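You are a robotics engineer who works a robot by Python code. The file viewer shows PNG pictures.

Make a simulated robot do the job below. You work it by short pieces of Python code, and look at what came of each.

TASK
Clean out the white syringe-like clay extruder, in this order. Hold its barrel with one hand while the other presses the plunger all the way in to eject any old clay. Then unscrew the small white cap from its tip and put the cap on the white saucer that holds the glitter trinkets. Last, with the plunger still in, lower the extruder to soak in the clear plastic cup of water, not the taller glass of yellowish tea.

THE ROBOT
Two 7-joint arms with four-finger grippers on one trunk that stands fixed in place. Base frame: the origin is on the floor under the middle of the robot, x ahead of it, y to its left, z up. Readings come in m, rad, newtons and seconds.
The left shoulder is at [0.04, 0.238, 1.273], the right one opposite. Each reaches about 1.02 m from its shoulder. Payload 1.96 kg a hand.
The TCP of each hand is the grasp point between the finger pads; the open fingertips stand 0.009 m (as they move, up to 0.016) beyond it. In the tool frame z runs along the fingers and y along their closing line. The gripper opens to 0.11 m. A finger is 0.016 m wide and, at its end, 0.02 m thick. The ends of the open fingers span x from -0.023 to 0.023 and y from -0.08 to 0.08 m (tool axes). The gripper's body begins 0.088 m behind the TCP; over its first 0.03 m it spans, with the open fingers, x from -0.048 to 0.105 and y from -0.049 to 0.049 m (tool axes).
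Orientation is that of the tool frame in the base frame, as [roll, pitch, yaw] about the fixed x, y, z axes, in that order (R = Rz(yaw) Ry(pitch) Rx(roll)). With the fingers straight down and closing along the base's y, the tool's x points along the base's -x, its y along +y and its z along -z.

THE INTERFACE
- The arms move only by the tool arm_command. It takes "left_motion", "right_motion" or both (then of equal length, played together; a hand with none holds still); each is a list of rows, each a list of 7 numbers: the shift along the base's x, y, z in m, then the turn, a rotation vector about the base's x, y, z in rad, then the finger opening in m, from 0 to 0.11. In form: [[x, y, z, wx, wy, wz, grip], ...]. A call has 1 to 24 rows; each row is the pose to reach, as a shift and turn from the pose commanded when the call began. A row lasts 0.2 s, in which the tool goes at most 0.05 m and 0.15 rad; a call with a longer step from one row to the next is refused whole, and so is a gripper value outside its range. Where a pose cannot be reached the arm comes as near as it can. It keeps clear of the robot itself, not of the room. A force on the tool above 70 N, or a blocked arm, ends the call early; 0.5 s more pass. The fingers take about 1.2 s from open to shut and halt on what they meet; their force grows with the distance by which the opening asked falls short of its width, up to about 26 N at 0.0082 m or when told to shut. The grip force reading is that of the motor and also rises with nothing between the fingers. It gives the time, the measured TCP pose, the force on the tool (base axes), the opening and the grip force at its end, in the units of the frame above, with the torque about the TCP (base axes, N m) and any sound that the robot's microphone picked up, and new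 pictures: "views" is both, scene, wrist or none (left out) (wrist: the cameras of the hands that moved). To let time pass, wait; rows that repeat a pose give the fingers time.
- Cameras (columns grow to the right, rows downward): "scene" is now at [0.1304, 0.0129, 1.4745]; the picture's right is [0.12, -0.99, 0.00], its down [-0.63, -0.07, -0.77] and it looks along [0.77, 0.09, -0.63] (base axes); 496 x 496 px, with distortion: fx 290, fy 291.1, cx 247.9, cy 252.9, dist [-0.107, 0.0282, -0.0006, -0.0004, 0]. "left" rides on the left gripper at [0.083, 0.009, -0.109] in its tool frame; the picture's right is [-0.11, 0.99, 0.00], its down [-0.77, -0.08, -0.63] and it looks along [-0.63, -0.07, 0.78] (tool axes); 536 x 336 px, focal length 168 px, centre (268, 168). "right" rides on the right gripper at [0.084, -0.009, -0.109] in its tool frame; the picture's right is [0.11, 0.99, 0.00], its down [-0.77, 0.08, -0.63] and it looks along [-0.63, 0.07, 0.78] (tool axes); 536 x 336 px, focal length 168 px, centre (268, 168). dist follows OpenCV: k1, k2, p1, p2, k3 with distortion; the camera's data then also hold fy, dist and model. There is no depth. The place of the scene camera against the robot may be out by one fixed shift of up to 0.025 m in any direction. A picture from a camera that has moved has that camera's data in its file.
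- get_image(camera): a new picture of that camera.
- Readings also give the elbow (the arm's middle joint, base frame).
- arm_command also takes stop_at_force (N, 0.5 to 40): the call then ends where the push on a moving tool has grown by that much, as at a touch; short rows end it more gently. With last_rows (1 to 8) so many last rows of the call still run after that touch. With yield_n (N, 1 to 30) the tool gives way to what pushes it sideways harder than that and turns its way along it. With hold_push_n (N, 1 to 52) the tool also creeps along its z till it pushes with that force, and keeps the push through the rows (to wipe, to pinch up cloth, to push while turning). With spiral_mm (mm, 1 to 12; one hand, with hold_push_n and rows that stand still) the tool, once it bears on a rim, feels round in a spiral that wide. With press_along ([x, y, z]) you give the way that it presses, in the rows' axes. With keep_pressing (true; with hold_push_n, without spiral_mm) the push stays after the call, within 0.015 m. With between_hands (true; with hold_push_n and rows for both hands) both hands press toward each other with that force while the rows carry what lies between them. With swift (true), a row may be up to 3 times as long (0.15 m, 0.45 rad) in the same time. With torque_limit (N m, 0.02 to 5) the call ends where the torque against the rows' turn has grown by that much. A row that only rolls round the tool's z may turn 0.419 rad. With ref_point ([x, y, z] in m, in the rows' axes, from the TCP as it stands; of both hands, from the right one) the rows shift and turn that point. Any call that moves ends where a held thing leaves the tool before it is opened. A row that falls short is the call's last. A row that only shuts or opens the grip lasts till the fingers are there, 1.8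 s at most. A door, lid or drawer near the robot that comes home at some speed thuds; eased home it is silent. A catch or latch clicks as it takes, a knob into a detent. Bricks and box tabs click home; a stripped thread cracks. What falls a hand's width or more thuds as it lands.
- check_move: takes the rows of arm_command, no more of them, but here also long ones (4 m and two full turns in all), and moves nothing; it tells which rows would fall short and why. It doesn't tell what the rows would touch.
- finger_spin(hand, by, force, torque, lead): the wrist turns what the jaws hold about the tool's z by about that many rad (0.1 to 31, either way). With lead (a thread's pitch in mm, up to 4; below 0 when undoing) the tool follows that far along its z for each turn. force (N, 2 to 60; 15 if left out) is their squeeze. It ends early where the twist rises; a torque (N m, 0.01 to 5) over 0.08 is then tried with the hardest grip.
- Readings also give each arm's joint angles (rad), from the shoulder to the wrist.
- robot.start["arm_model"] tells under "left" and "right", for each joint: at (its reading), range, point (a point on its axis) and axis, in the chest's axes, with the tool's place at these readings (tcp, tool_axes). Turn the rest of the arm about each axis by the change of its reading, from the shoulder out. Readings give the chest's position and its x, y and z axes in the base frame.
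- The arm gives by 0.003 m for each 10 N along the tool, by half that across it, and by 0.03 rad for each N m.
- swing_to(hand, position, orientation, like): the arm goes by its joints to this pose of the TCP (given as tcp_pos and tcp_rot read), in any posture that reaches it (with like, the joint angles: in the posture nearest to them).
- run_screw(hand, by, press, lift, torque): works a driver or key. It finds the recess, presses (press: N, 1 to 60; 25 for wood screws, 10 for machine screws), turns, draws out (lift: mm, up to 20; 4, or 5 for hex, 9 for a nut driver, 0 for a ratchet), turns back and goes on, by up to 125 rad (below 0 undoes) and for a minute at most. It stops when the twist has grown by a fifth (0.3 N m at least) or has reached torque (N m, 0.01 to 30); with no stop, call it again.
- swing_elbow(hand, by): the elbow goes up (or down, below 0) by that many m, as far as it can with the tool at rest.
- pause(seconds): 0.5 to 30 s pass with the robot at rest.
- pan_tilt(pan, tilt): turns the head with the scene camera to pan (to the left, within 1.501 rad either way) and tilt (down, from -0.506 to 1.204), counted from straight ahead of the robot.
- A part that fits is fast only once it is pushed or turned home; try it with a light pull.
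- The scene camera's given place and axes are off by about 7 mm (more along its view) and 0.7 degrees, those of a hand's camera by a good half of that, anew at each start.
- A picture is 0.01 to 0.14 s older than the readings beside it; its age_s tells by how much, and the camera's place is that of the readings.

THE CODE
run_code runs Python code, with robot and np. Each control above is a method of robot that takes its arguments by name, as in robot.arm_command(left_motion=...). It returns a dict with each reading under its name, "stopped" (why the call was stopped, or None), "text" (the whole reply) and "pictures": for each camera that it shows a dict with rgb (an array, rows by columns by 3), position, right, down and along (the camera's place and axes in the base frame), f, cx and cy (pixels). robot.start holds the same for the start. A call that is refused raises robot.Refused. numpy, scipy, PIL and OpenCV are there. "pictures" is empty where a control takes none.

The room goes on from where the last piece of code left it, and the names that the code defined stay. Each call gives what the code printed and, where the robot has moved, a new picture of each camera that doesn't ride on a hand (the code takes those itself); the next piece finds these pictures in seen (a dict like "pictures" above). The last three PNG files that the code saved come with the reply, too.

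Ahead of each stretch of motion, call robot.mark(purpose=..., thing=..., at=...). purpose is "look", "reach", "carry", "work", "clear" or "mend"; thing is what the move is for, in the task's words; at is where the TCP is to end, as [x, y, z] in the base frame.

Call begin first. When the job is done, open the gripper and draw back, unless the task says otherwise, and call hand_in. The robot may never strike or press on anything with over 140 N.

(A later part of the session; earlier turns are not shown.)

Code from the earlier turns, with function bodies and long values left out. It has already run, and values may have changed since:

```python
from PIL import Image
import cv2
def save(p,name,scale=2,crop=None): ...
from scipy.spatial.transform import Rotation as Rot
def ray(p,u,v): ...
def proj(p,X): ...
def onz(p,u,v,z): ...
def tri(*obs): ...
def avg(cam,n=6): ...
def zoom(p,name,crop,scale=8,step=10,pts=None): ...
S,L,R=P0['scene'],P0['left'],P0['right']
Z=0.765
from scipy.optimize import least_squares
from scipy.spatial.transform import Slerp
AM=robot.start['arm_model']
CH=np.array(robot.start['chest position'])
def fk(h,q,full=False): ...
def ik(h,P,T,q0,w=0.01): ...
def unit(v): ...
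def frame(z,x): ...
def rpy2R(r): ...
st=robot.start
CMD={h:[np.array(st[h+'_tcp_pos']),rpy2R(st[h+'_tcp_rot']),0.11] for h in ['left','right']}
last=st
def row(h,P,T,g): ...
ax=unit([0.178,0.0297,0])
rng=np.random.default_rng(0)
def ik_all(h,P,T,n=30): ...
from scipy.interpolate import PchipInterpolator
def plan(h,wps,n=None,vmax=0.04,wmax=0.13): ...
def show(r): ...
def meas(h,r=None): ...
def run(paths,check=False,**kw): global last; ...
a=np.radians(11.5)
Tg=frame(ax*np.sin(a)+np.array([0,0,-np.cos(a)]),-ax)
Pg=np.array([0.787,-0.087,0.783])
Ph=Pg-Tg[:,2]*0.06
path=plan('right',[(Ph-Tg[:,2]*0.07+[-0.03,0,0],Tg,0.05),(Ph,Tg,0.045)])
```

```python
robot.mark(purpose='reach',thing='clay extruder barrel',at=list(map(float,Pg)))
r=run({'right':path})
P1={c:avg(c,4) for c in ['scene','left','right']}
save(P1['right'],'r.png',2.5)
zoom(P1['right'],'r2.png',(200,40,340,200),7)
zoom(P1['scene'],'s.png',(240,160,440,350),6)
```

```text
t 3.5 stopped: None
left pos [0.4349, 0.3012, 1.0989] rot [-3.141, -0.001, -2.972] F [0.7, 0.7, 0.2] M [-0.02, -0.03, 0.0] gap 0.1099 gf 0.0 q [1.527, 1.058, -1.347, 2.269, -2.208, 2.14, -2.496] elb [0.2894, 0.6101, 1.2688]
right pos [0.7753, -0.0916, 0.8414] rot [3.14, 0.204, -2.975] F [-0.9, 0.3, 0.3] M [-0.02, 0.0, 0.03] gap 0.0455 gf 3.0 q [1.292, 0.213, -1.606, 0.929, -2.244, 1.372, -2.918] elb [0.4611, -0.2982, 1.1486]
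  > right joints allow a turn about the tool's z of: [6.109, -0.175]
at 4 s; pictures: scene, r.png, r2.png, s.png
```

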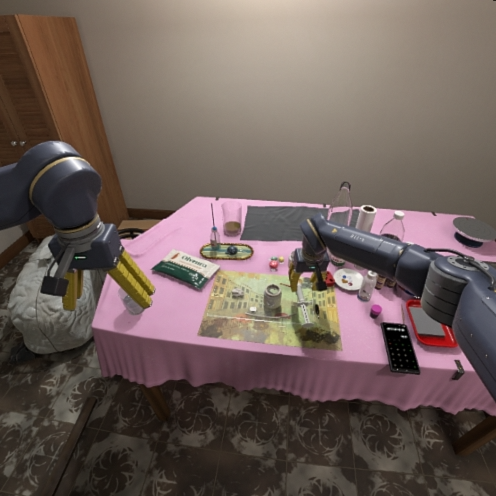

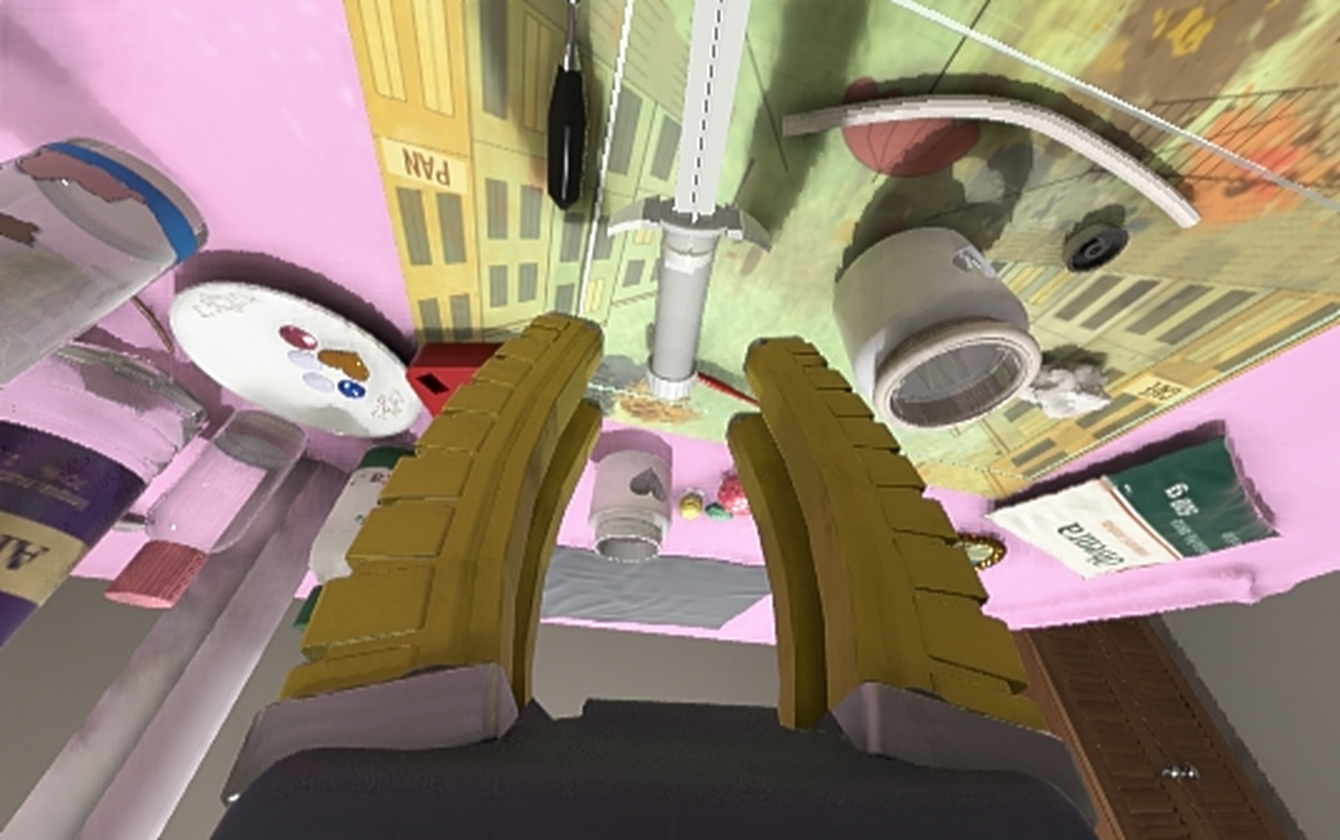

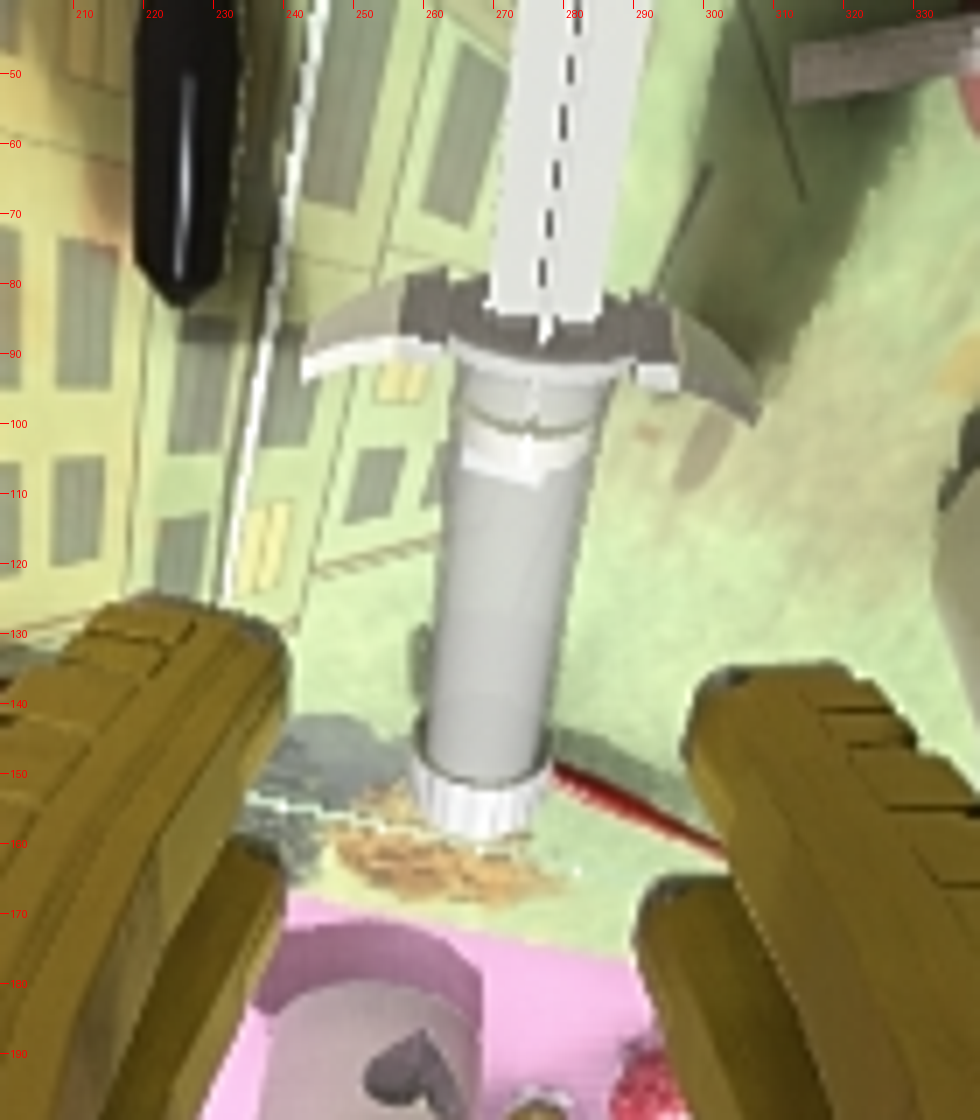

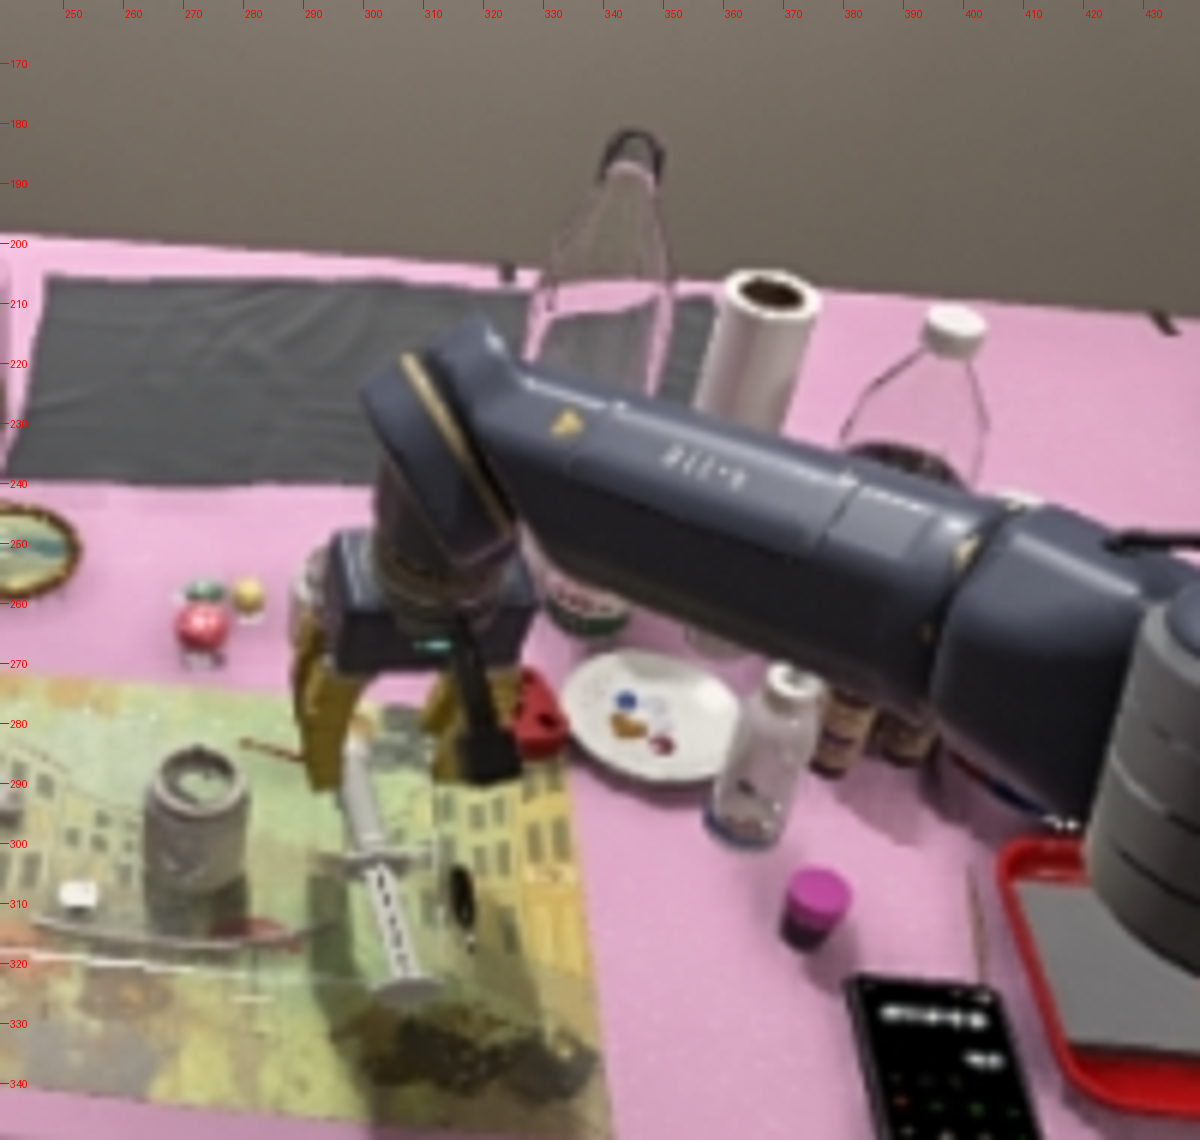

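```python
def ortho(p,z,x0=0.56,x1=0.96,y0=-0.36,y1=0.24,res=0.001):
    xs=np.arange(x1,x0,-res);ys=np.arange(y1,y0,-res)
    X,Y=np.meshgrid(xs,ys,indexing='ij');D=np.stack([X,Y,np.full_like(X,z)],-1)-p['position']
    x=(D@p['right'])/(D@p['along']);y=(D@p['down'])/(D@p['along'])
    if p.get('dist') is not None:
        k1,k2,p1,p2,k3=p['dist']; r2=x*x+y*y; s=1+k1*r2+k2*r2*r2+k3*r2**3
        x,y=x*s+2*p1*x*y+p2*(r2+2*x*x), y*s+p1*(r2+2*y*y)+2*p2*x*y
    return cv2.remap(p['rgb'],(p['cx']+p['f']*x).astype(np.float32),(p['cy']+p.get('fy',p['f'])*y).astype(np.float32),cv2.INTER_CUBIC)
R1,S1,L1=P1['right'],P1['scene'],P1['left']
o=[ortho(p,Z) for p in (R1,R,S1,L)]
Image.fromarray(np.vstack([np.hstack(o[:2]),np.hstack(o[2:])])).save('o.png')
for n,(u,v) in dict(wl=(243,92),wr=(308,100),bl0=(264.7,92),br0=(287,95),bl1=(260.5,146),br1=(276.2,148),cl0=(258.5,145),cr0=(278.5,148),cl1=(258.3,153),cr1=(277,155.5),colL=(263.5,84),colR=(291,87)).items():
    print(n,onz(R1,u,v,.7755))
print('cap top',onz(R1,268,152,.787),onz(R1,267,159.5,.787),'collar top',onz(R1,276,91.5,.787),onz(R1,276,94,.787))
```

```text
wl [ 0.7572 -0.1234  0.7755]
wr [ 0.7476 -0.0611  0.7755]
bl0 [ 0.7516 -0.1036  0.7755]
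br0 [ 0.7485 -0.0824  0.7755]
bl1 [ 0.8202 -0.0913  0.7755]
br1 [ 0.8179 -0.0712  0.7755]
cl0 [ 0.8193 -0.0941  0.7755]
cr0 [ 0.8171 -0.0684  0.7755]
cl1 [ 0.8333 -0.0911  0.7755]
cr1 [ 0.8308 -0.066   0.7755]
colL [ 0.7447 -0.1065  0.7755]
colR [ 0.7404 -0.0816  0.7755]
cap top [ 0.8166 -0.0822  0.787 ] [ 0.83   -0.0798  0.787 ] collar top [ 0.7428 -0.0954  0.787 ] [ 0.7449 -0.0947  0.787 ]
at 4 s; pictures: o.png
```

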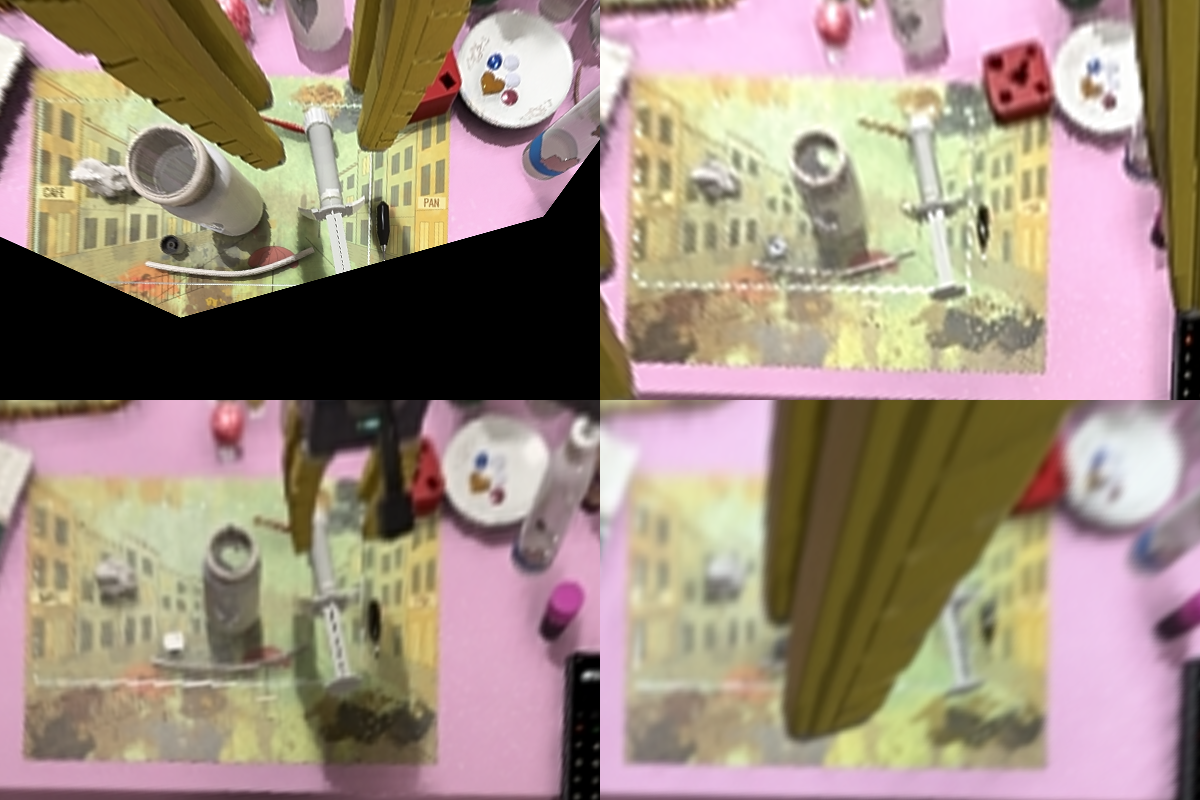

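```python
def toolcam(p,P,T):
    q=dict(p);q['position']=T.T@(p['position']-P)
    for k in ['right','down','along']: q[k]=T.T@p[k]
    return q
def onx(p,u,v,x):
    o,d=ray(p,u,v);return o+d*(x-o[0])/d[0]
Rt=toolcam(R1,*meas('right'))
print(Rt['position'],Rt['right'],Rt['down'],Rt['along'])
for n,u,v,x in [('near L tip in',240,130,.021),('near L in far',240,140,.008),('near R tip in',299.5,136,.021),('near R far',296.5,146,.008),('far L',239.5,165,-.009),('far R',290.8,168,-.009)]:
    print(n,onx(Rt,u,v,x))
pts=[[x,y,z] for x in [.023,.007,-.007,-.023] for y in [-.0228,.0228] for z in [0,.015]]
zoom(Rt,'r.png',(200,105,340,215),9,pts=pts)
```

```text
[ 0.0826 -0.0095 -0.1088] [0.105  0.9945 0.0004] [-0.7718  0.0818 -0.6306] [-0.6272  0.0658  0.7762]
near L tip in [ 0.021  -0.025   0.0116]
near L in far [ 0.008  -0.0259  0.0186]
near R tip in [0.021  0.0222 0.0111]
near R far [0.008  0.0233 0.0172]
far L [-0.009  -0.0246  0.0055]
far R [-0.009   0.0205  0.0072]
at 4 s; pictures: r.png
```

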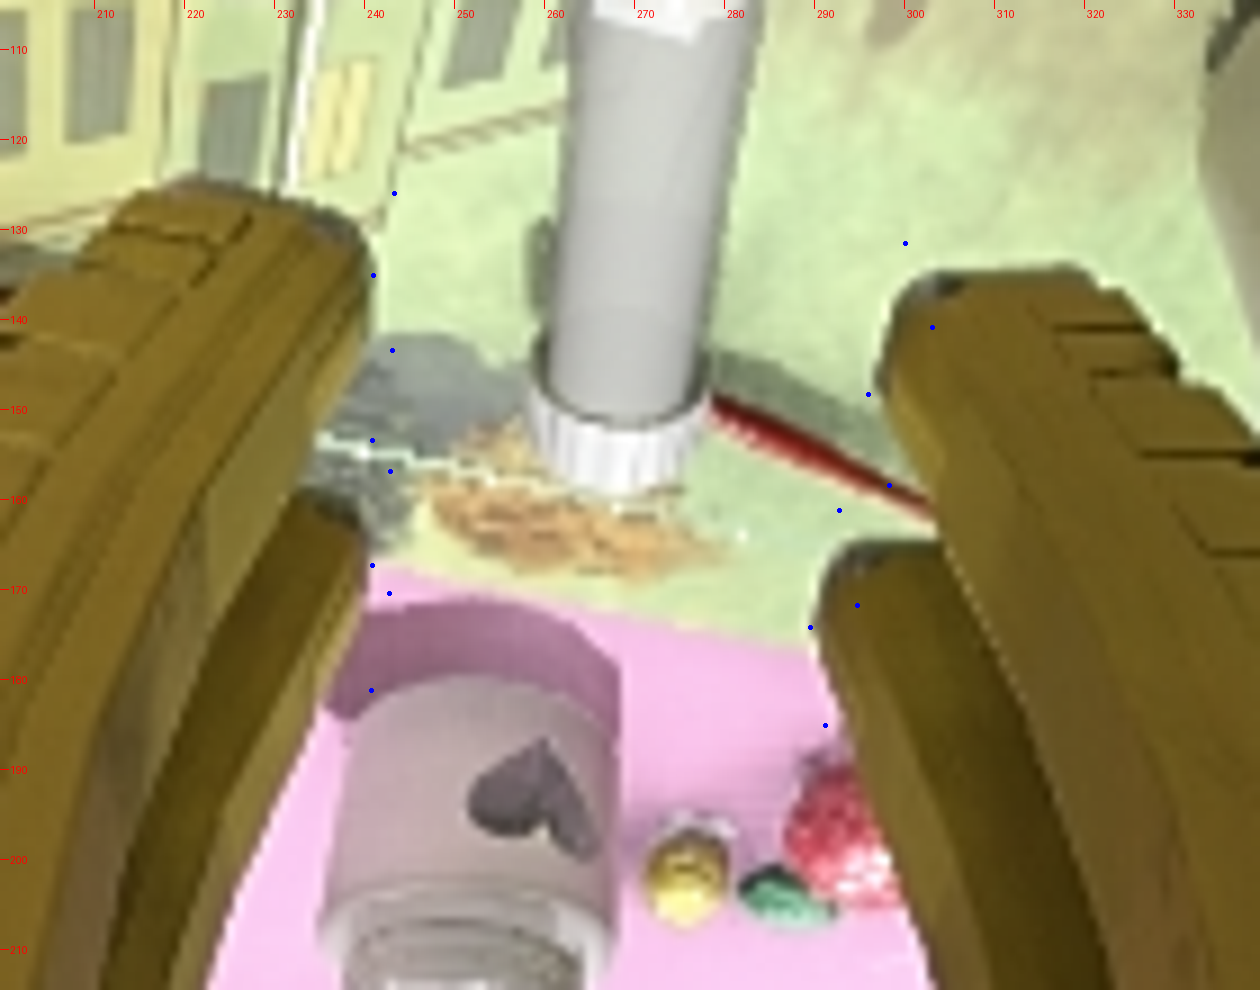

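```python
Pg=np.array([0.7877,-0.085,0.783])
for tilt in [9,10,10.5,11,11.5]:
    a=np.radians(tilt);T=frame(ax*np.sin(a)+np.array([0,0,-np.cos(a)]),-ax)
    ps=plan('right',[(Pg+[0,0,.012],T,0.038)],n=5)+[(Pg+[0,0,dz],T,.038) for dz in [.008,.004,0,-.004]]
    print(tilt,end=' ');run({'right':ps},check=True)
```

```text
9 9 rows: right hand would fall short: row 6, 7, 8, 9 (row 6: joint 7 at its end (1 is at the shoulder); short by 0.005 m and 0.0 rad; another posture of the arm reaches the last pose)
10 9 rows: every row is in reach
10.5 9 rows: every row is in reach
11 9 rows: every row is in reach
11.5 9 rows: every row is in reach
at 4 s; pictures: scene
```

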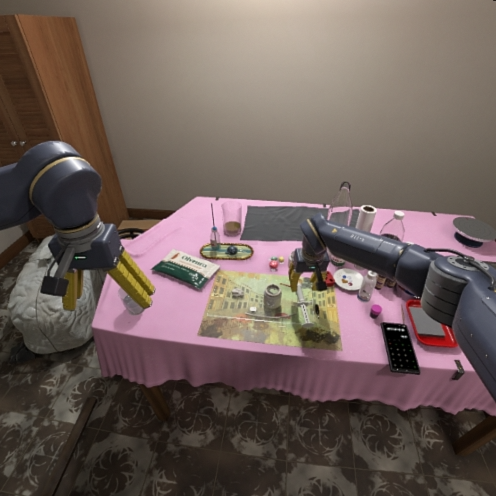

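```python
a=np.radians(10.2);Tg=frame(ax*np.sin(a)+np.array([0,0,-np.cos(a)]),-ax)
robot.mark(purpose='reach',thing='clay extruder barrel',at=list(map(float,Pg)))
r=run({'right':plan('right',[(Pg+[0,0,.012],Tg,0.038)],n=5)})
r=run({'right':[(Pg+[0,0,dz],Tg,.038) for dz in np.arange(.010,-.0041,-.0014)]},stop_at_force=2.5)
R2=avg('right',3);zoom(R2,'r.png',(180,50,360,215),6)
```

```text
t 5.0 stopped: None
left pos [0.4348, 0.3012, 1.0989] rot [3.141, -0.001, -2.972] F [0.8, -0.1, -0.1] M [0.0, 0.02, -0.01] gap 0.1099 gf 0.1 q [1.527, 1.058, -1.347, 2.269, -2.208, 2.14, -2.496] elb [0.2894, 0.6101, 1.2688]
right pos [0.7876, -0.0835, 0.7951] rot [3.136, 0.178, -2.974] F [-0.6, -0.4, 0.5] M [-0.04, 0.0, 0.02] gap 0.0396 gf 3.8 q [1.285, 0.091, -1.77, 0.658, -1.993, 1.23, -3.018] elb [0.4635, -0.2477, 1.1417]
  > right joints allow a turn about the tool's z of: [6.283, 0.0]
t 7.5 stopped: stopped in row 10 (right hand): the force on the tool changed by as much as was asked; the commanded pose now lies on the row's line, as far along as the tool got
left pos [0.4348, 0.3011, 1.0989] rot [3.141, -0.001, -2.972] F [0.0, -0.2, 0.2] M [-0.01, 0.05, -0.02] gap 0.1099 gf 0.0 q [1.527, 1.058, -1.347, 2.269, -2.208, 2.14, -2.496] elb [0.2894, 0.6101, 1.2688]
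right pos [0.7882, -0.0863, 0.7825] rot [3.136, 0.178, -2.974] F [-0.2, -0.3, 0.9] M [-0.04, -0.01, -0.03] gap 0.0396 gf 3.5 q [1.323, 0.052, -1.997, 0.607, -1.73, 1.119, -3.018] elb [0.4662, -0.2313, 1.1524]
  > right joints allow a turn about the tool's z of: [6.109, 0.0]
  > stopped in row 10 (right hand): the force on the tool changed by as much as was asked; the commanded pose now lies on the row's line, as far along as the tool got
at 8 s; pictures: scene, r.png
```

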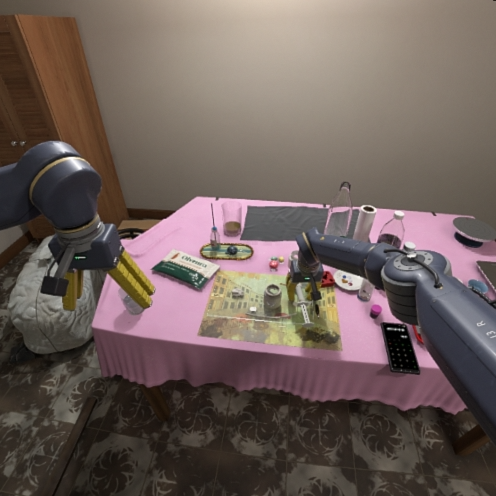

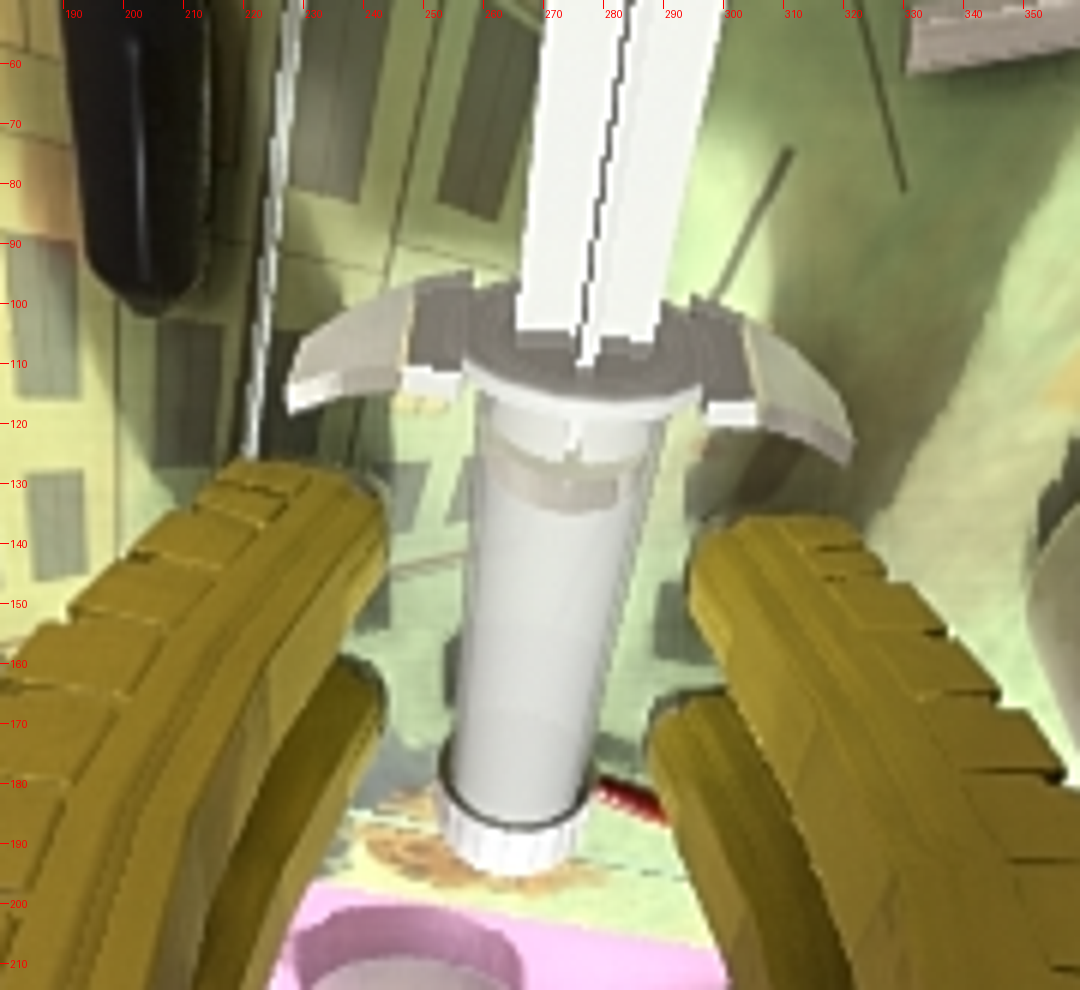

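```python
CMD['right']=[np.array([0.7877,-0.085,0.7825]),Tg,.038]
r=run({'right':[(CMD['right'][0],Tg,0.0)]})
R3=avg('right',3);zoom(R3,'r.png',(180,50,360,215),6)
```

```text
t 8.5 stopped: None
left pos [0.4347, 0.3012, 1.099] rot [-3.141, -0.001, -2.972] F [0.3, -0.4, 0.6] M [0.02, 0.01, 0.03] gap 0.1099 gf 0.0 q [1.527, 1.058, -1.347, 2.269, -2.208, 2.14, -2.496] elb [0.2894, 0.6101, 1.2688]
right pos [0.7882, -0.087, 0.7841] rot [3.137, 0.178, -2.974] F [-0.4, -0.5, 1.2] M [-0.01, -0.06, -0.01] gap 0.0192 gf 26.0 q [1.325, 0.054, -1.997, 0.611, -1.73, 1.119, -3.014] elb [0.4662, -0.2313, 1.1524]
  > right joints allow a turn about the tool's z of: [6.109, 0.0]
at 9 s; pictures: scene, r.png
```

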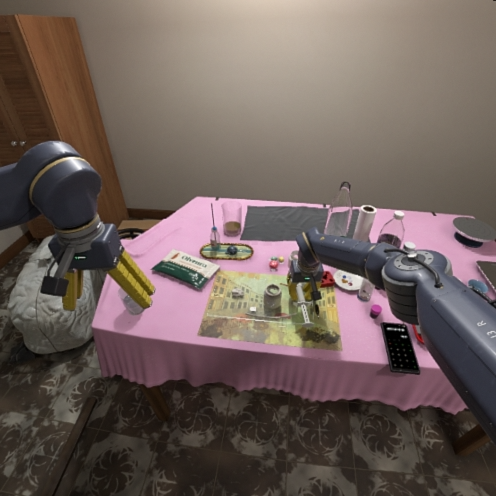

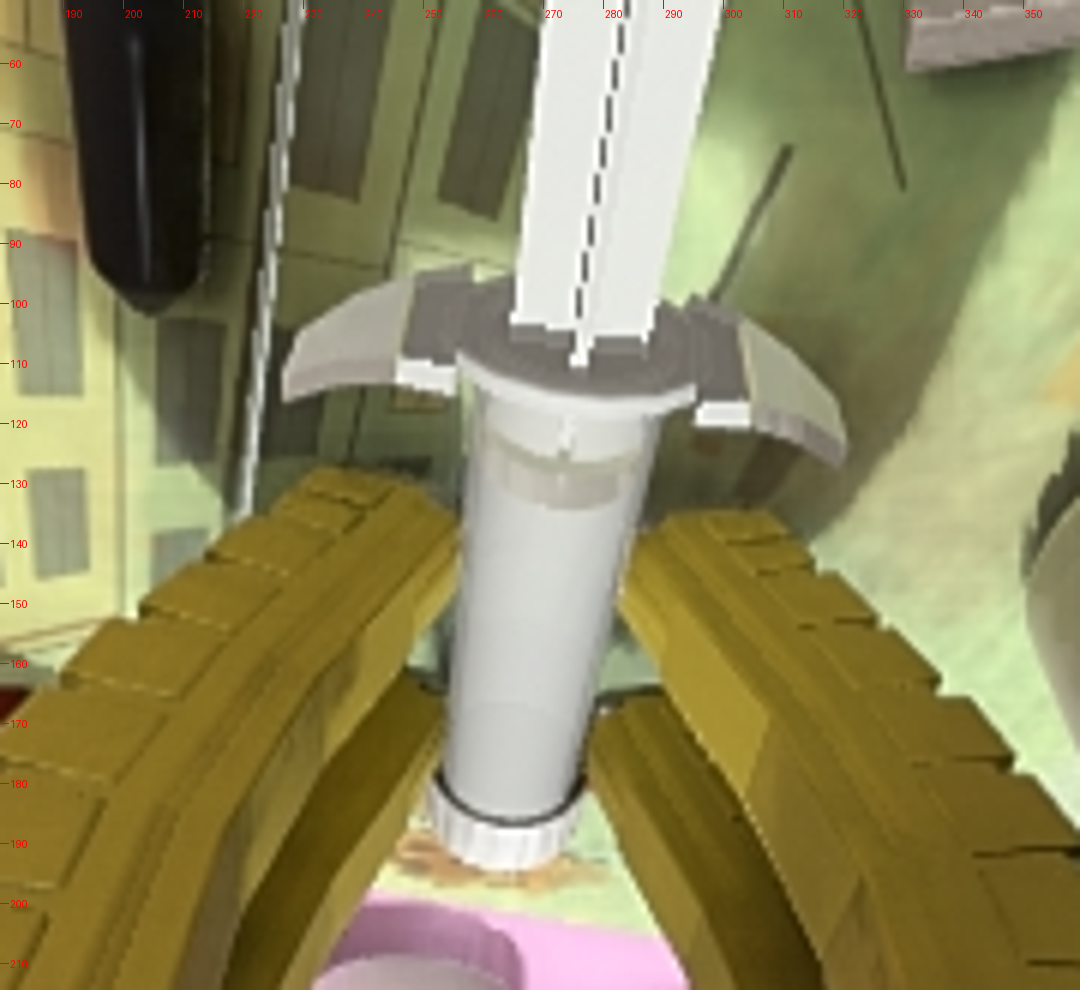

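```python
# extruder frame: columns e (to tip), w (wings), n (thin side); origin at rear face of collar
E0=np.c_[ax,np.cross([0,0,1],ax),[0,0,1]]
Pr,Tr=meas('right')
O0=np.array([0.7445,-0.0943,0.7765])
E_in_R=Tr.T@E0;O_in_R=Tr.T@(O0-Pr)
def eframe(down_deg,yaw_deg=-90):
    return Rot.from_euler('xyz',[0,down_deg,yaw_deg],degrees=True).as_matrix()
Ew=eframe(25);Ow=np.array([0.65,-0.033,0.866])
Trw=Ew@E_in_R.T;Prw=Ow-Trw@O_in_R
print(Prw,Trw,O_in_R)
robot.mark(purpose='carry',thing='clay extruder',at=list(map(float,Prw)))
T1=Rot.from_rotvec([0,0,-.05]).as_matrix()@Tg
path=plan('right',[(np.array([0.777,-0.087,0.835]),T1,0)],n=4)
r=run({'right':path})
R4=avg('right',3);zoom(R4,'r.png',(160,0,380,215),5)
```

```text
[ 0.65   -0.0764  0.8542] [[-0.0022  1.      0.005 ]
 [ 0.9668  0.0009  0.2555]
 [ 0.2555  0.0054 -0.9668]] [ 0.045   0.0001 -0.0004]
t 9.7 stopped: None
left pos [0.4348, 0.3012, 1.0989] rot [-3.141, -0.002, -2.972] F [0.1, 0.3, -0.4] M [-0.02, -0.01, 0.05] gap 0.1099 gf 0.0 q [1.527, 1.058, -1.347, 2.269, -2.206, 2.14, -2.496] elb [0.2888, 0.6081, 1.2736]
right pos [0.7771, -0.0886, 0.8352] rot [3.139, 0.176, -3.024] F [0.4, 0.2, -0.4] M [-0.01, -0.01, -0.01] gap 0.0189 gf 26.9 q [1.438, 0.14, -2.028, 0.859, -1.778, 1.15, -2.815] elb [0.4763, -0.2706, 1.2021]
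  > right joints allow a turn about the tool's z of: [6.109, -0.175]
at 10 s; pictures: scene, r.png
```

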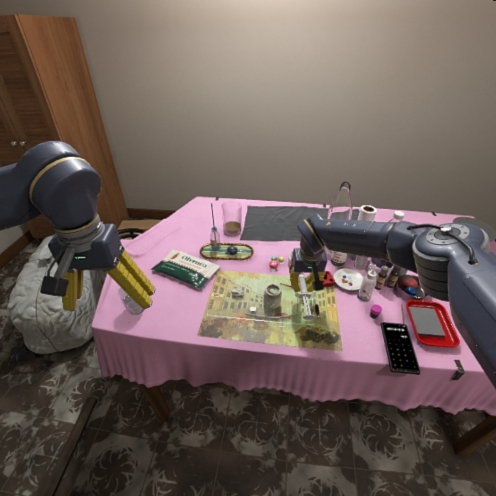

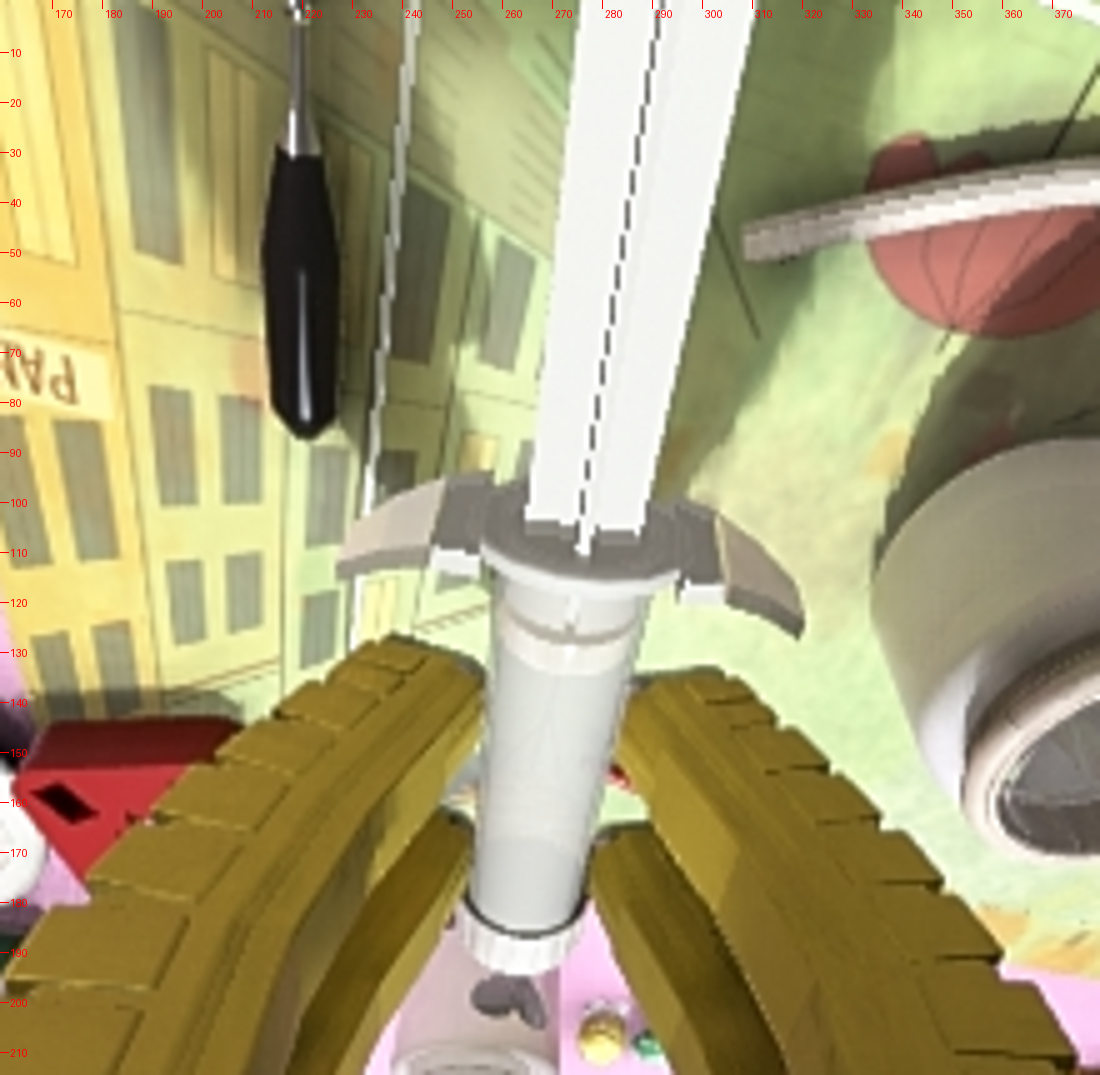

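```python
def rpose(O,E):
    T=E@E_in_R.T;return np.array(O)-T@O_in_R,T
Tlw=frame(Ew[:,0],-Ew[:,1]);Plw=Ow-Ew[:,0]*0.135
Tm=eframe(11,-36)@E_in_R.T
pr=plan('right',[(np.array([0.705,-0.085,0.868]),Tm,0),(Prw,Trw,0)],n=16)
Tlm=Slerp([0,1],Rot.from_matrix([CMD['left'][1],Tlw]))(0.8).as_matrix()
pl=plan('left',[(Plw-Ew[:,0]*0.07+[-0.02,0,0],Tlm,0.0),(Plw,Tlw,0.0)],n=16)
run({'right':pr,'left':pl},check=True)
ql=np.array(last['left_joint angles']);qr=np.array(last['right_joint angles'])
for (P,T,g),(P2,T2,g2) in zip(pr,pl):
    O=P+T@O_in_R;E=T@E_in_R
    qr,e1,_=ik('right',P,T,qr);ql,e2,_=ik('left',P2,T2,ql)
    print('thumb',O-E[:,0]*.087,'L',P2,qr.round(2),ql.round(2))
for s in [-.1,-.05,0.005]:
    ql,e2,_=ik('left',Ow+Ew[:,0]*s,Tlw,ql);print(ql,e2,fk('left',ql,True)[2][3])
```

```text
16 rows: left hand would fall short: row 14, 15, 16 (row 14: joint 7 at its end (1 is at the shoulder); short by 0.027 m and 0.087 rad; another posture of the arm reaches the last pose)
thumb [ 0.6412 -0.0963  0.8316] L [0.4436 0.2989 1.0937] [ 1.45  0.14 -2.03  0.88 -1.78  1.16 -2.76] [ 1.5   1.05 -1.34  2.24 -2.2   2.11 -2.5 ]
thumb [ 0.6309 -0.0846  0.8406] L [0.4619 0.2934 1.0826] [ 1.46  0.16 -2.04  0.93 -1.79  1.19 -2.65] [ 1.45  1.05 -1.31  2.19 -2.17  2.03 -2.52]
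thumb [ 0.6193 -0.0689  0.8522] L [0.4851 0.2848 1.0682] [ 1.48  0.17 -2.04  0.98 -1.79  1.22 -2.52] [ 1.39  1.04 -1.28  2.12 -2.13  1.93 -2.54]
thumb [ 0.6103 -0.0533  0.8627] L [0.5067 0.2746 1.0543] [ 1.5   0.19 -2.04  1.02 -1.79  1.26 -2.4 ] [ 1.33  1.02 -1.24  2.05 -2.09  1.83 -2.57]
thumb [ 0.604  -0.0383  0.872 ] L [0.5269 0.2631 1.0407] [ 1.51  0.2  -2.03  1.06 -1.78  1.29 -2.28] [ 1.27  1.   -1.21  1.98 -2.04  1.75 -2.6 ]
thumb [ 0.6004 -0.0239  0.8795] L [0.5457 0.2504 1.0275] [ 1.52  0.21 -2.03  1.08 -1.78  1.31 -2.17] [ 1.21  0.97 -1.18  1.92 -1.99  1.67 -2.64]
thumb [ 0.5994 -0.0104  0.885 ] L [0.563  0.2366 1.0146] [ 1.52  0.22 -2.02  1.1  -1.77  1.34 -2.06] [ 1.16  0.94 -1.15  1.85 -1.94  1.59 -2.68]
thumb [0.6006 0.0017 0.8888] L [0.5789 0.2219 1.0021] [ 1.51  0.24 -2.    1.14 -1.76  1.33 -1.93] [ 1.11  0.9  -1.11  1.79 -1.89  1.53 -2.72]
thumb [0.6034 0.0126 0.8926] L [0.5933 0.2064 0.9899] [ 1.5   0.27 -1.98  1.18 -1.76  1.32 -1.8 ] [ 1.06  0.86 -1.08  1.72 -1.84  1.47 -2.78]
thumb [0.6078 0.0222 0.8961] L [0.6063 0.1903 0.978 ] [ 1.49  0.3  -1.96  1.22 -1.76  1.3  -1.67] [ 1.02  0.82 -1.05  1.66 -1.78  1.42 -2.83]
thumb [0.6137 0.0303 0.8992] L [0.6179 0.1736 0.9664] [ 1.48  0.32 -1.93  1.25 -1.77  1.28 -1.53] [ 0.98  0.78 -1.02  1.59 -1.73  1.38 -2.9 ]
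thumb [0.6208 0.0368 0.9017] L [0.628  0.1565 0.955 ] [ 1.47  0.35 -1.91  1.29 -1.77  1.26 -1.39] [ 0.94  0.73 -0.99  1.53 -1.67  1.35 -2.98]
thumb [0.6292 0.0416 0.9033] L [0.6367 0.1378 0.9441] [ 1.45  0.37 -1.89  1.33 -1.79  1.23 -1.25] [ 0.94  0.71 -1.04  1.49 -1.57  1.25 -3.  ]
thumb [0.6386 0.0446 0.9038] L [0.6438 0.1155 0.9339] [ 1.44  0.4  -1.87  1.36 -1.8   1.2  -1.11] [ 0.89  0.66 -0.99  1.46 -1.57  1.21 -3.  ]
thumb [0.6463 0.0457 0.9033] L [0.6482 0.0977 0.9265] [ 1.42  0.41 -1.85  1.38 -1.81  1.18 -1.  ] [ 0.85  0.62 -0.95  1.45 -1.57  1.19 -3.  ]
thumb [0.65   0.0458 0.9028] L [0.65   0.0894 0.9231] [ 1.41  0.42 -1.85  1.39 -1.82  1.17 -0.95] [ 0.83  0.6  -0.94  1.44 -1.57  1.17 -3.  ]
[ 0.8373  0.5454 -0.9711  1.4099 -1.5706  1.1322 -3.002 ] 0.007063297663706681 [0.3442 0.4455 1.0242]
[ 0.8405  0.4679 -1.0182  1.3561 -1.5707  1.0743 -3.002 ] 0.0060463731234692095 [0.3555 0.4137 1.0141]
[ 0.8433  0.3775 -1.0651  1.2837 -1.5706  1.0121 -3.002 ] 0.005588011555377547 [0.366  0.3755 1.0045]
at 10 s; pictures: scene
```

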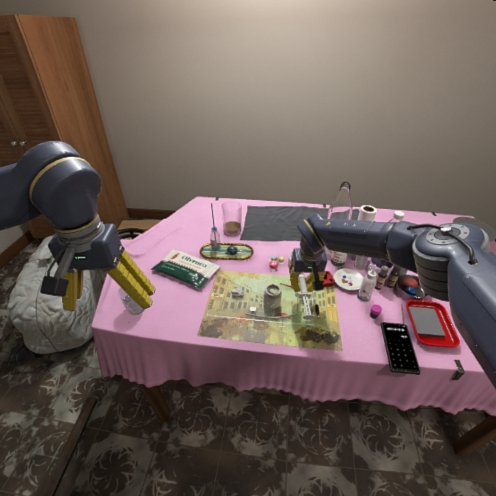

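```python
def eframe(down_deg,yaw_deg=-90,roll=0):
    return Rot.from_euler('xyz',[roll,down_deg,yaw_deg],degrees=True).as_matrix()
def swtw(T0,T1,a,b=None):
    if b is None:b=a
    c=np.cross(T0[:,2],T1[:,2]);ang=np.arctan2(np.linalg.norm(c),T0[:,2]@T1[:,2]);v=unit(c)*ang
    tw=Rot.from_matrix((Rot.from_rotvec(v).as_matrix()@T0).T@T1).as_rotvec()
    return Rot.from_rotvec(v*a).as_matrix()@T0@Rot.from_rotvec(tw*b).as_matrix()
Ew=eframe(25,-90,25);Ow=np.array([0.65,-0.033,0.866])
Prw,Trw=rpose(Ow,Ew)
Tlw=frame(Ew[:,0],Ew[:,1]);Plw=Ow-Ew[:,0]*0.135
Tm=eframe(11,-36,12)@E_in_R.T
pr=plan('right',[(np.array([0.705,-0.085,0.868]),Tm,0),(Prw,Trw,0)],n=22)
T0=CMD['left'][1];P0l=CMD['left'][0]
pl=plan('left',[(np.array([0.50,0.275,1.055]),swtw(T0,Tlw,.27),0.07),(np.array([0.57,0.225,1.005]),swtw(T0,Tlw,.54),0.03),(Plw-Ew[:,0]*0.07+[-0.02,0,0],swtw(T0,Tlw,.8),0.0),(Plw,Tlw,0.0)],n=22)
run({'right':pr,'left':pl},check=True)
ql=np.array(last['left_joint angles']);qr=np.array(last['right_joint angles']);Tp=T0
for (P,T,g),(P2,T2,g2) in zip(pr,pl):
    O=P+T@O_in_R;E=T@E_in_R
    qr,e1,_=ik('right',P,T,qr);ql,e2,_=ik('left',P2,T2,ql)
    print('thumb',O-E[:,0]*.087,'L',P2,qr.round(2),ql.round(2),round(Rot.from_matrix(T2@Tp.T).magnitude(),3));Tp=T2
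for s in [-.1,-.05,0.005]:
    ql,e2,_=ik('left',Ow+Ew[:,0]*s,Tlw,ql);print(ql,e2,fk('left',ql,True)[2][3])
```

```text
22 rows: every row is in reach
thumb [ 0.6428 -0.0977  0.83  ] L [0.4388 0.3001 1.0963] [ 1.44  0.15 -2.03  0.88 -1.78  1.15 -2.77] [ 1.51  1.05 -1.33  2.25 -2.2   2.13 -2.46] 0.048
thumb [ 0.6352 -0.089   0.8358] L [0.4476 0.2976 1.0905] [ 1.45  0.17 -2.02  0.93 -1.79  1.15 -2.68] [ 1.47  1.05 -1.3   2.21 -2.18  2.1  -2.38] 0.103
thumb [ 0.6262 -0.0774  0.8434] L [0.4594 0.2935 1.0827] [ 1.47  0.2  -2.01  0.99 -1.79  1.16 -2.57] [ 1.41  1.05 -1.26  2.17 -2.15  2.05 -2.28] 0.137
thumb [ 0.6185 -0.0659  0.8511] L [0.4713 0.2887 1.0747] [ 1.48  0.22 -2.    1.04 -1.8   1.16 -2.46] [ 1.35  1.05 -1.21  2.13 -2.13  2.   -2.17] 0.137
thumb [ 0.6122 -0.0546  0.8585] L [0.4834 0.2832 1.0664] [ 1.48  0.25 -1.99  1.09 -1.8   1.16 -2.35] [ 1.3   1.04 -1.17  2.09 -2.1   1.94 -2.05] 0.137
thumb [ 0.6072 -0.0435  0.8655] L [0.4957 0.2772 1.058 ] [ 1.49  0.27 -1.98  1.14 -1.81  1.16 -2.25] [ 1.24  1.03 -1.12  2.06 -2.09  1.89 -1.93] 0.137
thumb [ 0.6036 -0.0329  0.872 ] L [0.5081 0.2706 1.0494] [ 1.49  0.29 -1.96  1.18 -1.81  1.15 -2.14] [ 1.19  1.01 -1.09  2.02 -2.06  1.85 -1.83] 0.136
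thumb [ 0.6013 -0.0227  0.8779] L [0.5211 0.2628 1.0405] [ 1.49  0.32 -1.95  1.22 -1.82  1.14 -2.03] [ 1.15  0.99 -1.05  1.96 -2.03  1.81 -1.74] 0.137
thumb [ 0.6004 -0.0131  0.883 ] L [0.5342 0.254  1.0314] [ 1.48  0.34 -1.94  1.25 -1.83  1.14 -1.93] [ 1.1   0.96 -1.02  1.91 -2.01  1.78 -1.64] 0.137
thumb [ 0.6007 -0.0041  0.8863] L [0.5473 0.2442 1.0221] [ 1.48  0.36 -1.92  1.29 -1.85  1.12 -1.81] [ 1.06  0.93 -0.98  1.86 -1.99  1.74 -1.54] 0.137
thumb [0.6017 0.0045 0.8879] L [0.5601 0.2337 1.0127] [ 1.47  0.39 -1.91  1.35 -1.89  1.09 -1.66] [ 1.01  0.9  -0.94  1.82 -1.97  1.7  -1.43] 0.137
thumb [0.6037 0.0124 0.8898] L [0.5724 0.2228 1.0031] [ 1.46  0.41 -1.9   1.4  -1.94  1.07 -1.52] [ 0.97  0.87 -0.91  1.78 -1.95  1.66 -1.32] 0.136
thumb [0.6063 0.0195 0.8918] L [0.5851 0.2107 0.993 ] [ 1.45  0.43 -1.89  1.45 -2.    1.05 -1.38] [ 0.94  0.82 -0.88  1.71 -1.93  1.64 -1.25] 0.137
thumb [0.6098 0.026  0.8939] L [0.5981 0.1973 0.9826] [ 1.44  0.45 -1.87  1.49 -2.06  1.04 -1.23] [ 0.92  0.78 -0.86  1.65 -1.91  1.62 -1.16] 0.137
thumb [0.6139 0.0316 0.8959] L [0.6104 0.1831 0.9721] [ 1.42  0.47 -1.86  1.53 -2.13  1.04 -1.09] [ 0.89  0.73 -0.83  1.59 -1.89  1.6  -1.08] 0.137
thumb [0.6186 0.0363 0.8978] L [0.6212 0.1684 0.9622] [ 1.4   0.48 -1.84  1.57 -2.21  1.04 -0.95] [ 0.86  0.69 -0.8   1.54 -1.87  1.57 -0.98] 0.137
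thumb [0.6239 0.0401 0.8995] L [0.6296 0.1536 0.9531] [ 1.38  0.5  -1.82  1.61 -2.29  1.05 -0.81] [ 0.83  0.65 -0.77  1.5  -1.86  1.54 -0.88] 0.137
thumb [0.6296 0.043  0.901 ] L [0.6362 0.1387 0.9449] [ 1.36  0.51 -1.8   1.64 -2.37  1.07 -0.68] [ 0.81  0.6  -0.75  1.45 -1.83  1.53 -0.8 ] 0.137
thumb [0.6359 0.045  0.9021] L [0.6419 0.1232 0.9373] [ 1.34  0.51 -1.78  1.67 -2.44  1.1  -0.56] [ 0.79  0.56 -0.72  1.4  -1.81  1.52 -0.72] 0.137
thumb [0.6424 0.0459 0.9027] L [0.6466 0.1073 0.9302] [ 1.31  0.52 -1.76  1.7  -2.52  1.12 -0.44] [ 0.76  0.52 -0.7   1.36 -1.79  1.5  -0.63] 0.137
thumb [0.6476 0.046  0.9028] L [0.6491 0.0951 0.9252] [ 1.29  0.52 -1.74  1.72 -2.58  1.15 -0.35] [ 0.75  0.49 -0.68  1.33 -1.77  1.49 -0.56] 0.103
thumb [0.65   0.0458 0.9028] L [0.65   0.0894 0.9231] [ 1.28  0.52 -1.74  1.72 -2.61  1.16 -0.32] [ 0.74  0.47 -0.67  1.33 -1.77  1.48 -0.52] 0.048
[ 0.7282  0.4198 -0.6822  1.3077 -1.7913  1.437  -0.5072] 1.7633439907108588e-07 [0.3339 0.4006 0.9823]
[ 0.7207  0.342  -0.7054  1.2655 -1.8242  1.3835 -0.4929] 3.0526007848144017e-07 [0.3389 0.3675 0.9711]
[ 0.7171  0.252  -0.7293  1.1961 -1.8539  1.3273 -0.4928] 4.95128549360868e-07 [0.344  0.3283 0.9622]
at 10 s; pictures: scene
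```

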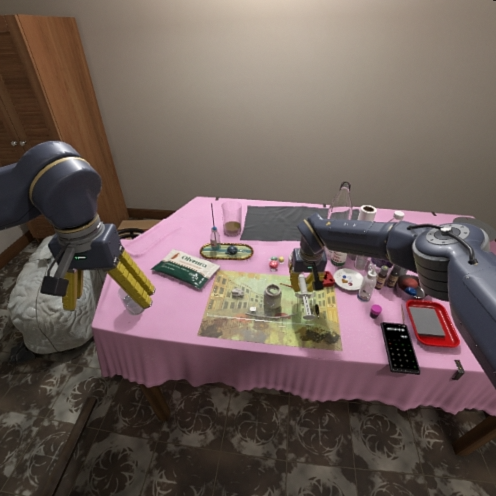

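```python
robot.mark(purpose='reach',thing='plunger of the clay extruder',at=list(map(float,Plw)))
r=run({'right':pr,'left':pl})
P5={c:avg(c,4) for c in ['scene','left','right']}
save(P5['right'],'r.png',2.5);save(P5['left'],'l.png',2.5)
zoom(P5['scene'],'s.png',(100,220,350,360),5)
```

```text
t 14.6 stopped: None
left pos [0.6502, 0.0898, 0.9222] rot [2.045, -0.395, -0.192] F [-0.2, 0.0, -0.2] M [0.02, 0.01, 0.04] gap 0.0001 gf 21.6 q [0.737, 0.475, -0.672, 1.323, -1.758, 1.471, -0.529] elb [0.331, 0.4218, 0.9892]
right pos [0.646, -0.0763, 0.8552] rot [2.725, -0.273, 1.494] F [-0.4, 0.0, -0.1] M [-0.03, 0.0, 0.0] gap 0.0189 gf 26.0 q [1.302, 0.517, -1.77, 1.726, -2.601, 1.141, -0.286] elb [0.4257, -0.4286, 1.1619]
  > left joints allow a turn about the tool's z of: [2.443, -4.014]
  > right joints allow a turn about the tool's z of: [3.665, -3.491]
at 15 s; pictures: scene, r.png, l.png, s.png
```

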